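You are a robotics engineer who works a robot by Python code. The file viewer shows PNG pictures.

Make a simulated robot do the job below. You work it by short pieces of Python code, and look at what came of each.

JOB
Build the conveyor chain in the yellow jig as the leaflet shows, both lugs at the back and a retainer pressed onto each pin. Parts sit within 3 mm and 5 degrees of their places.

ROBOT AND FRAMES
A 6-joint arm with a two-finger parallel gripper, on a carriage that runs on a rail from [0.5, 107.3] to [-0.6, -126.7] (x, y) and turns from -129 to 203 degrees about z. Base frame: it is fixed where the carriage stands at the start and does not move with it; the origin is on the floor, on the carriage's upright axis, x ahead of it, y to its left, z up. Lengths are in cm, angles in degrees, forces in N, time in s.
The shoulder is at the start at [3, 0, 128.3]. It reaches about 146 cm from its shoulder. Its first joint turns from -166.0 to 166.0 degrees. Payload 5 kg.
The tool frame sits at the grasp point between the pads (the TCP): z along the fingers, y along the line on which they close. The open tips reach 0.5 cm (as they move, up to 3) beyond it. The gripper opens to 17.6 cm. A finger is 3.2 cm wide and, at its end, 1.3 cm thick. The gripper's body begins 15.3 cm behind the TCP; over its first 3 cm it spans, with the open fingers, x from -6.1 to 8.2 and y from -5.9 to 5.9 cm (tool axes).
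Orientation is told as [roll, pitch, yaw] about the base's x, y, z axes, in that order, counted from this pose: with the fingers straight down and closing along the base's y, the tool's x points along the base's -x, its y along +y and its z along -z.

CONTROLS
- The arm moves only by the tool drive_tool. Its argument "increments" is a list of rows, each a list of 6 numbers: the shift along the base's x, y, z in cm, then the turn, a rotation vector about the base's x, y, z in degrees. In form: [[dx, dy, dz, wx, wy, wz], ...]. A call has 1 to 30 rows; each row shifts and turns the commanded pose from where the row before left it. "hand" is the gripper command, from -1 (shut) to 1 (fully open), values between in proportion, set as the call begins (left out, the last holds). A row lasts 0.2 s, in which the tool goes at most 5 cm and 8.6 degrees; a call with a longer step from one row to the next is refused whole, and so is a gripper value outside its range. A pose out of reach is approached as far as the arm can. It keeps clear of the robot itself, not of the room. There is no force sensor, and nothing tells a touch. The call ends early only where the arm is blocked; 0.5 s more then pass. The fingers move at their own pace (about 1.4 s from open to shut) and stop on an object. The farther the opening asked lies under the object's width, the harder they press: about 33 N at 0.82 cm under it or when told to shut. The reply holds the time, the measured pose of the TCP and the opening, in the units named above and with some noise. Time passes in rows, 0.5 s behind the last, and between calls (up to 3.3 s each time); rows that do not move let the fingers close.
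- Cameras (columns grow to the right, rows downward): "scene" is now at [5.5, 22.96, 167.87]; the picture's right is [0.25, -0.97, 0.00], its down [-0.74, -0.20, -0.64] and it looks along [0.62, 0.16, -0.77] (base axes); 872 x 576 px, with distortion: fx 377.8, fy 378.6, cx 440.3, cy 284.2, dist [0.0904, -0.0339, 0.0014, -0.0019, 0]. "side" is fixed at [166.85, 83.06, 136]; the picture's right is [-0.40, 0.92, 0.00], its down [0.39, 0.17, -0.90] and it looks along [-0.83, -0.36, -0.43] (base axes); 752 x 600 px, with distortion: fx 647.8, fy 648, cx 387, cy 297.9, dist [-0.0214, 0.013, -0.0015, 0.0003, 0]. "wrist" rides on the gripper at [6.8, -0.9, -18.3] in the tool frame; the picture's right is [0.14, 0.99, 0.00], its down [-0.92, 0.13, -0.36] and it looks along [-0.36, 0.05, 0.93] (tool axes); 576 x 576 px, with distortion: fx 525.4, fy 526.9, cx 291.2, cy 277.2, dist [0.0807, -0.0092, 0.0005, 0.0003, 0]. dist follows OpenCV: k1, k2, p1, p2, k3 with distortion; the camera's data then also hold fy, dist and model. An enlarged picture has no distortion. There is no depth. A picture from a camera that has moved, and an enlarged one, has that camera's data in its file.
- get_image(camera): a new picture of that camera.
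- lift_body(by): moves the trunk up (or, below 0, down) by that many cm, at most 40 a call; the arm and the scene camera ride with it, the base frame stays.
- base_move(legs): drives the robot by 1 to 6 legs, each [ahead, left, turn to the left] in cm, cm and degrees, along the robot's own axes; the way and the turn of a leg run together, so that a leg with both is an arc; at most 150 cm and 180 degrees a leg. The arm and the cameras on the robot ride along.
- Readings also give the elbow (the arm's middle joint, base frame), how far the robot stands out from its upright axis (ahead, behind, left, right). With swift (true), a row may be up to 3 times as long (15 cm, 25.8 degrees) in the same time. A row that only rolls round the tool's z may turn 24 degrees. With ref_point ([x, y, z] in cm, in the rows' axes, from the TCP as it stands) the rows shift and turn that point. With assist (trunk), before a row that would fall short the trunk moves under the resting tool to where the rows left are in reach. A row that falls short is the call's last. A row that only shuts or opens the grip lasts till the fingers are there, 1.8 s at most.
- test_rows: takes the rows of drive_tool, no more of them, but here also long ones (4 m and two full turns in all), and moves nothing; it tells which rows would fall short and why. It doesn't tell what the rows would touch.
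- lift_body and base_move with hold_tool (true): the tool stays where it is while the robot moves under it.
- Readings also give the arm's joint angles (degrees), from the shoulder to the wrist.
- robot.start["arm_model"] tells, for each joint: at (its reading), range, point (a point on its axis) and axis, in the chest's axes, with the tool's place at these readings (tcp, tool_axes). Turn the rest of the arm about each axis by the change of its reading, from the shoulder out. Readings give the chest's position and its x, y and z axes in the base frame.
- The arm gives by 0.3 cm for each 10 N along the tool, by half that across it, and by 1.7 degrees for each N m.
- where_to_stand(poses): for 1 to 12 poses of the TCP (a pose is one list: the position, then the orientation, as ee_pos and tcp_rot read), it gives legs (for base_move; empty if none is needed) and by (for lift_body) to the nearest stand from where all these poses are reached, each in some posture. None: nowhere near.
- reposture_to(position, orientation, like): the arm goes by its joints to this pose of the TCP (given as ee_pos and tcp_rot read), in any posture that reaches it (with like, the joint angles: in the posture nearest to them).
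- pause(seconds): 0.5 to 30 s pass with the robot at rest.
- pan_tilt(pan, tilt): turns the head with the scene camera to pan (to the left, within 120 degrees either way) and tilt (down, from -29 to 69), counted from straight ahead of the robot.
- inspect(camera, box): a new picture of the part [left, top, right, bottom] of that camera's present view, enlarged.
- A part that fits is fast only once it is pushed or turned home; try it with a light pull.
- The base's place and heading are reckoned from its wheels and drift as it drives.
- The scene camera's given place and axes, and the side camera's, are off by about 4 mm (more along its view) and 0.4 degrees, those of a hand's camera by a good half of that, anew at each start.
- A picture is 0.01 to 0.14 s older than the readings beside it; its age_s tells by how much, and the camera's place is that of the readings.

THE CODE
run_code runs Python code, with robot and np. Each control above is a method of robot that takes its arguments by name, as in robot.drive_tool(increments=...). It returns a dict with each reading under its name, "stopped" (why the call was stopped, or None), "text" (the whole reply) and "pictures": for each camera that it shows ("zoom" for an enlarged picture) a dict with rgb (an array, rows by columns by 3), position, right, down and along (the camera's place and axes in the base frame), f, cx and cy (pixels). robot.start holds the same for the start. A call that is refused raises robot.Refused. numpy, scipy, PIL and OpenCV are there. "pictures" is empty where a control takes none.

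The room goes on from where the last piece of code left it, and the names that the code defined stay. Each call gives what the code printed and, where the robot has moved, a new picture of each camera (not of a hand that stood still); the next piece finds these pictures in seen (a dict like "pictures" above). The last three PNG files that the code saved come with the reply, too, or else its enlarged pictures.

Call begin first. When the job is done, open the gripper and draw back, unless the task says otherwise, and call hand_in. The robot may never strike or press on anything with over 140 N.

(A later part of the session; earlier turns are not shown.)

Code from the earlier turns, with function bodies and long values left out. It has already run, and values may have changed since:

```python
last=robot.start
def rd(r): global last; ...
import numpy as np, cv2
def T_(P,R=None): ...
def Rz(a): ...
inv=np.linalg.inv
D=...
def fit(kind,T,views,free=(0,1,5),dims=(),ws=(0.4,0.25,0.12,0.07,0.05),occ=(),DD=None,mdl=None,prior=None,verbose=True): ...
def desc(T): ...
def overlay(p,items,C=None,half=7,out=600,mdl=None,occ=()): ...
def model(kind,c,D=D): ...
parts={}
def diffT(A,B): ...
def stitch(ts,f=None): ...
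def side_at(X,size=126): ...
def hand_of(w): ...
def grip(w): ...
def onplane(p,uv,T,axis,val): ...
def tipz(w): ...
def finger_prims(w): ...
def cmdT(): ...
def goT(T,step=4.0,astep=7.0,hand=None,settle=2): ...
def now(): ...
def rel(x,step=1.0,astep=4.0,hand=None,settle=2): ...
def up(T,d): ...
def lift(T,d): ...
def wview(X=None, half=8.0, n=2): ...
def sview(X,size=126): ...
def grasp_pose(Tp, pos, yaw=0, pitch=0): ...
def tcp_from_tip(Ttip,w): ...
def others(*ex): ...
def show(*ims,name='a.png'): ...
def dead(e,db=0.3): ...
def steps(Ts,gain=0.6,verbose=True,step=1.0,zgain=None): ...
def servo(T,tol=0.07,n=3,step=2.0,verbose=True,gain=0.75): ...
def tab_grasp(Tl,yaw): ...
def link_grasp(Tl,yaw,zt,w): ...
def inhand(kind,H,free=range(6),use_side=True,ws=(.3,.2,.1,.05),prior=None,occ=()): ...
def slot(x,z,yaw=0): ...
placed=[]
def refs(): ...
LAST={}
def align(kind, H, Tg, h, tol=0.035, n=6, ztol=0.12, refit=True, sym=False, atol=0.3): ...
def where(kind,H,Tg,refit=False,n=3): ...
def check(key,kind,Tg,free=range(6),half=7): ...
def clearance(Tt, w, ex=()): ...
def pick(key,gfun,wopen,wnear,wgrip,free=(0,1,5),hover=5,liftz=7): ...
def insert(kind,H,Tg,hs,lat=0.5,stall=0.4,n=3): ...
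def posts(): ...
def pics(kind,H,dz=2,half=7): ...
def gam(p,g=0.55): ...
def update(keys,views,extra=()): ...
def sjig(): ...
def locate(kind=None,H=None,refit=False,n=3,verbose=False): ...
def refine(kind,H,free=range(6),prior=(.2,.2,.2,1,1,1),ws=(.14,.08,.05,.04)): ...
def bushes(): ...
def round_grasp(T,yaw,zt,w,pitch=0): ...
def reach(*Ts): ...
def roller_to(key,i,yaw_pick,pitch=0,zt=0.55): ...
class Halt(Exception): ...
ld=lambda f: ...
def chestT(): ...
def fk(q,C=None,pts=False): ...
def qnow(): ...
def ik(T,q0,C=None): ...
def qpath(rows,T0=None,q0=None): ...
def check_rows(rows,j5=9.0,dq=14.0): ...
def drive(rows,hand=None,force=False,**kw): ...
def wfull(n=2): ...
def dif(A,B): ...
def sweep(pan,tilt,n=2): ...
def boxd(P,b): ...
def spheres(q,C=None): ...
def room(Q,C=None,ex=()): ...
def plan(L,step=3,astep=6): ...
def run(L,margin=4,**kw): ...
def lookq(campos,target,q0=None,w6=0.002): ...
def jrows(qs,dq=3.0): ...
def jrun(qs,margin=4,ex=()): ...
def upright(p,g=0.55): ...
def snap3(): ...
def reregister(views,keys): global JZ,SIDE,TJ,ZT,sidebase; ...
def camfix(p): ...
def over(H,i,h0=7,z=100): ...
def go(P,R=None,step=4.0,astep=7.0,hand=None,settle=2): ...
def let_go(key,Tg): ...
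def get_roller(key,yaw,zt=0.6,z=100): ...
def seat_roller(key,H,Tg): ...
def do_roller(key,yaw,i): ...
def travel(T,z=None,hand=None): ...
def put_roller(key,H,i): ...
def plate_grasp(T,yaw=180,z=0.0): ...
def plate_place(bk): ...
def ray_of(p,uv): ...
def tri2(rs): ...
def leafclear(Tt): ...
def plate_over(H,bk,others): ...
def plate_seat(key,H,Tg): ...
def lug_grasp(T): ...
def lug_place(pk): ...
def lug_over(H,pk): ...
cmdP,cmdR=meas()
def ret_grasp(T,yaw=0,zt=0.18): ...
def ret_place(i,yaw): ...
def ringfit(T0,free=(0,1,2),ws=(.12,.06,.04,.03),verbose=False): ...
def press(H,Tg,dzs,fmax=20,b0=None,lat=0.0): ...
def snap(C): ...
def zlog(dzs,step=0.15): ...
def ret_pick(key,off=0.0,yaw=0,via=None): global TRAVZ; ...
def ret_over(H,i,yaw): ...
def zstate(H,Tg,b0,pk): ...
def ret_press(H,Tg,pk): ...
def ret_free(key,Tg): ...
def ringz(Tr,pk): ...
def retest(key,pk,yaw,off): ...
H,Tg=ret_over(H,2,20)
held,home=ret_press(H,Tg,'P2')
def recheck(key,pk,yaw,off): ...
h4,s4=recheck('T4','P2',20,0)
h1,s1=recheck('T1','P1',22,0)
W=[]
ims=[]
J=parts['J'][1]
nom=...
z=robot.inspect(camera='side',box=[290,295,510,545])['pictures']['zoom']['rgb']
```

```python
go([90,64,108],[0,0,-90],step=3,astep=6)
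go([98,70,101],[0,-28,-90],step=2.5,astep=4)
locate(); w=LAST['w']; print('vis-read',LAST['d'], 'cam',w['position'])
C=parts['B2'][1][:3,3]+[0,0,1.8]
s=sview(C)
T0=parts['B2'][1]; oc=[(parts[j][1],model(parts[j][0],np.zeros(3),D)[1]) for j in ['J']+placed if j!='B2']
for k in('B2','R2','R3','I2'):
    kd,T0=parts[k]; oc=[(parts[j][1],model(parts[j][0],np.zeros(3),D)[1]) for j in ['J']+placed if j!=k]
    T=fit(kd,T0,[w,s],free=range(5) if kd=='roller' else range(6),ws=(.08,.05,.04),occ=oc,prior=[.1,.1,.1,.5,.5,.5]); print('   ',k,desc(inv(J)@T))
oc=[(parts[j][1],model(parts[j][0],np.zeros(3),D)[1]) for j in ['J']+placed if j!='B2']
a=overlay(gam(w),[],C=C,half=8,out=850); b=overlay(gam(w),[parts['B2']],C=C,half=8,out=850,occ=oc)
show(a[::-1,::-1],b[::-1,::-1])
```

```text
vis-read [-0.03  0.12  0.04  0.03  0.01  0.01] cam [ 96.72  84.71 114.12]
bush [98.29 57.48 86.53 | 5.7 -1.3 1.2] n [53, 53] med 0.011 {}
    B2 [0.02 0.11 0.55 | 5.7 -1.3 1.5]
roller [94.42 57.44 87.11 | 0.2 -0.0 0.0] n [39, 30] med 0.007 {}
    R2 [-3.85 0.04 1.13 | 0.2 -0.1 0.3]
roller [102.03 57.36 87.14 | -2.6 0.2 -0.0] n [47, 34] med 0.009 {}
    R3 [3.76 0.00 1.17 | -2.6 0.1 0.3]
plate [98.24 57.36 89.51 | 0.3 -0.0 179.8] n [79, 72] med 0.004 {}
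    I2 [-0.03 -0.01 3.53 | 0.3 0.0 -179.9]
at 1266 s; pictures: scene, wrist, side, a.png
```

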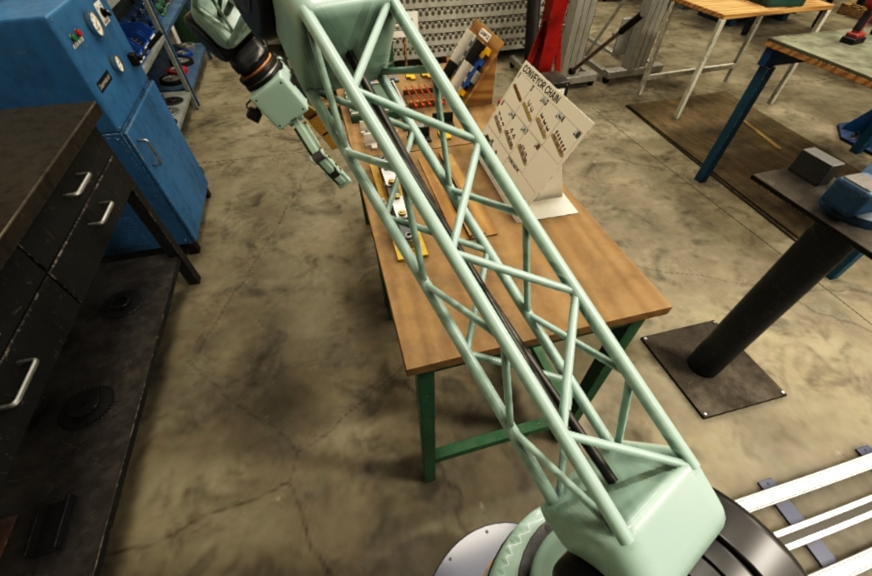

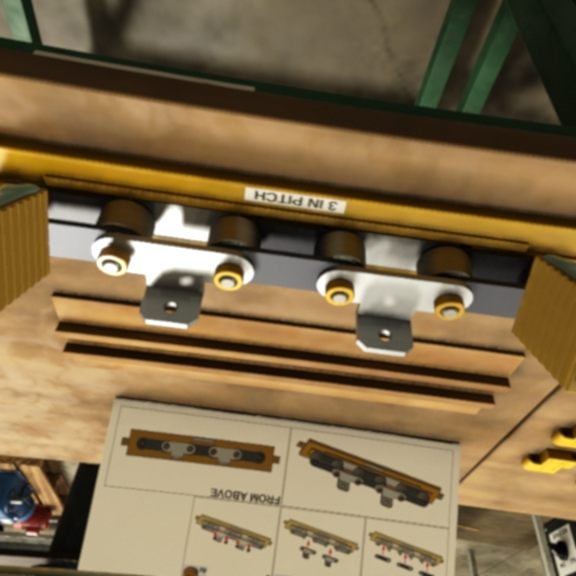

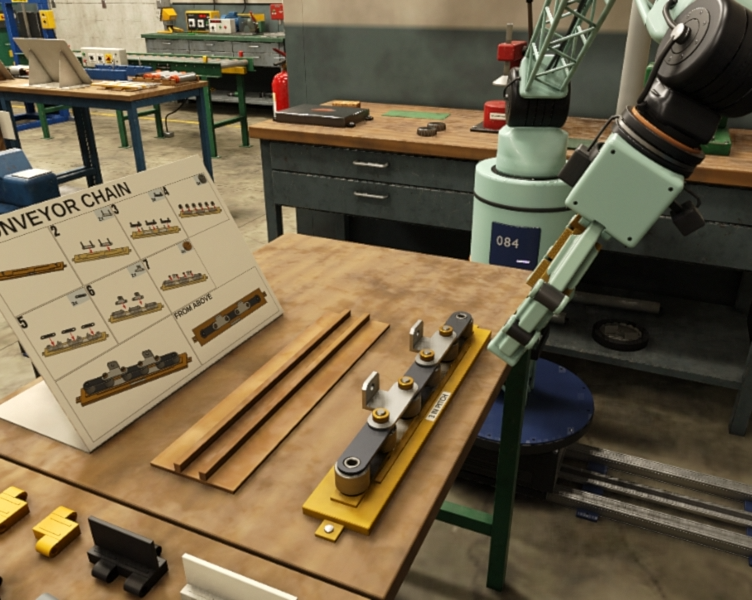

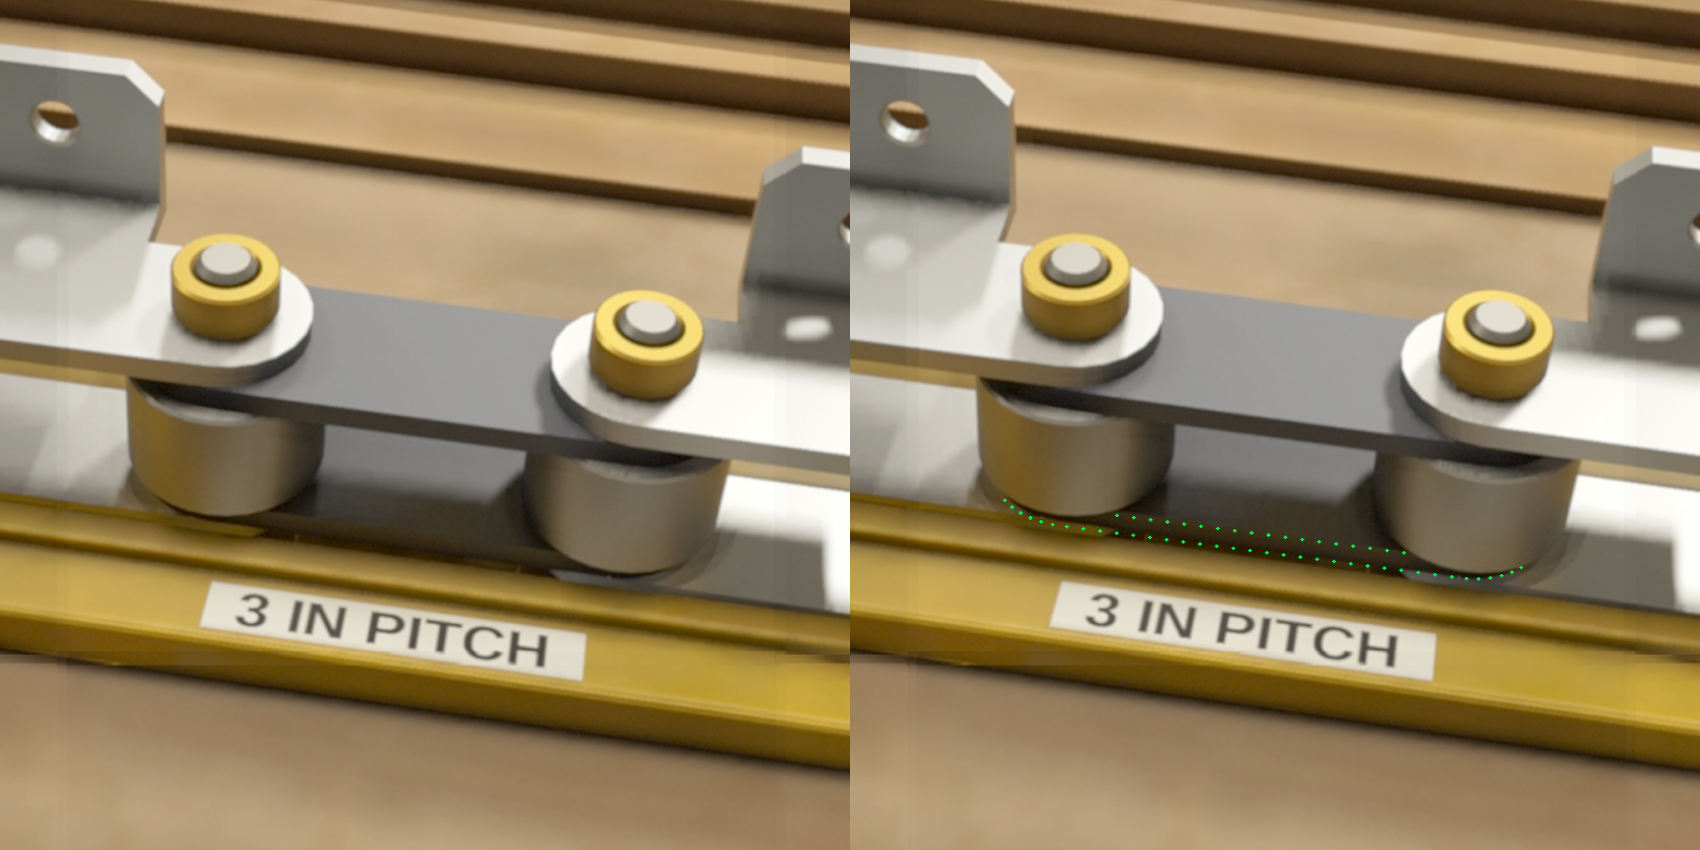

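```python
for k in('B2','R3'):
    kd,T0=parts[k]; oc=[(parts[j][1],model(parts[j][0],np.zeros(3),D)[1]) for j in ['J']+placed if j!=k]
    T0=T0.copy(); T0[1,3]-=0.06
    T=fit(kd,T0,[w,s],free=(0,1,5) if kd=='bush' else (0,1),ws=(.08,.05,.04),occ=oc); print('  flat',k,desc(inv(J)@T))
for k in('L1','L2'):
    kd,T0=parts[k]; oc=[(parts[j][1],model(parts[j][0],np.zeros(3),D)[1]) for j in ['J']+placed if j!=k]
    T=fit(kd,T0,[w,sview(T0[:3,3]+[0,0,1.5])],free=range(6),ws=(.08,.05,.04),occ=oc,verbose=False); print('  ',k,desc(inv(J)@T))
go([92,66,110],[0,0,-90],step=2.5,astep=4); go([66,48,114],[0,0,0],step=3,astep=6)
r=rd(robot.pause(seconds=2)); print(r['ee_pos'],r['grip_width'])
z=robot.inspect(camera='side',box=[130,230,570,580])['pictures']['zoom']['rgb']; show(z)
```

```text
bush [98.23 57.37 86.59 | 0.0 0.0 -0.4] n [51, 48] med 0.006 {}
  flat B2 [-0.04 -0.00 0.62 | 0.0 0.0 -0.1]
roller [102.02 57.40 87.11 | 0.1 -0.1 0.0] n [44, 33] med 0.007 {}
  flat R3 [3.75 0.04 1.13 | 0.1 -0.1 0.3]
   L1 [7.64 -0.03 4.03 | 0.2 0.1 -179.5]
   L2 [-7.60 0.02 4.03 | 0.1 0.1 179.8]
[65.8, 48.23, 114.16] 17.61
at 1274 s; pictures: scene, wrist, side, a.png
```

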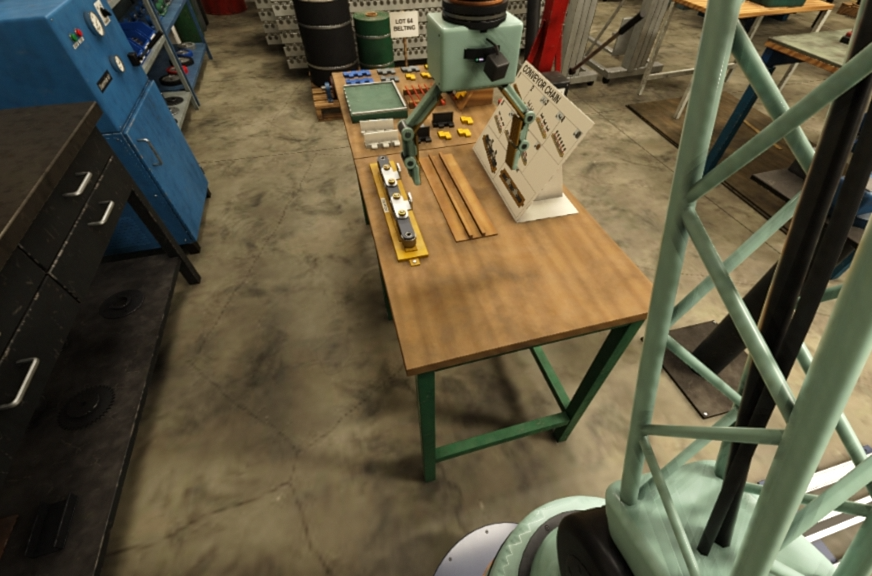

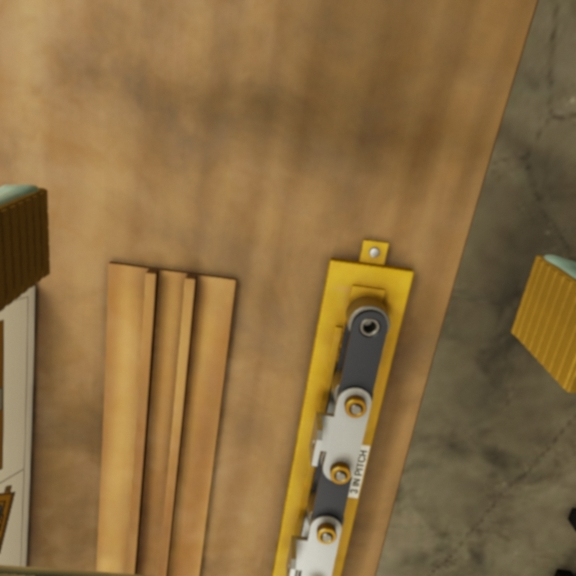

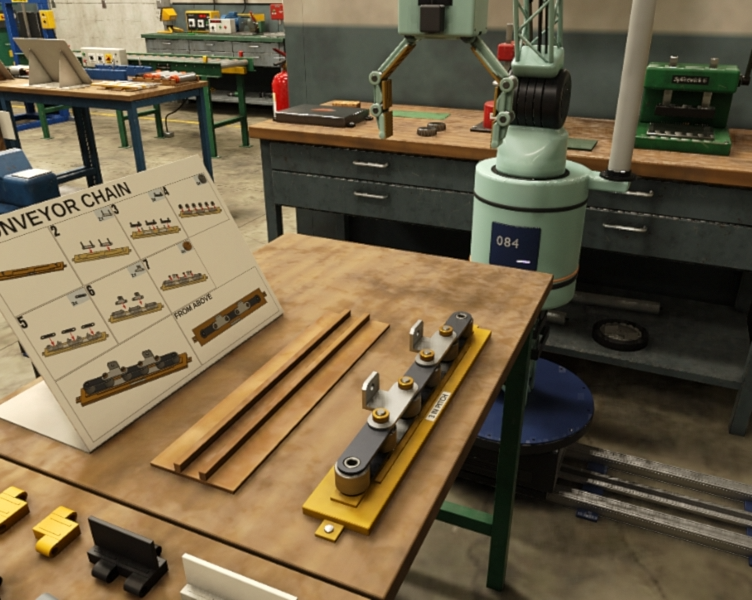

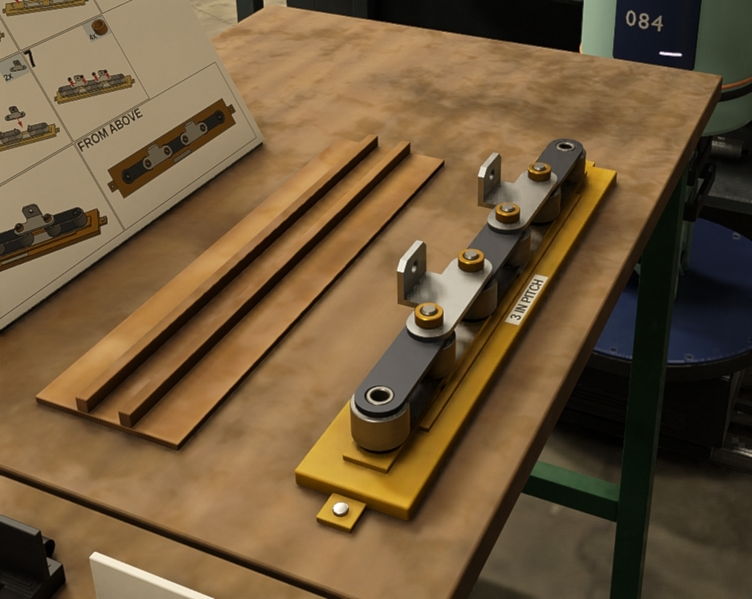

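Request:
hand_in()

```text
Handed in.
```

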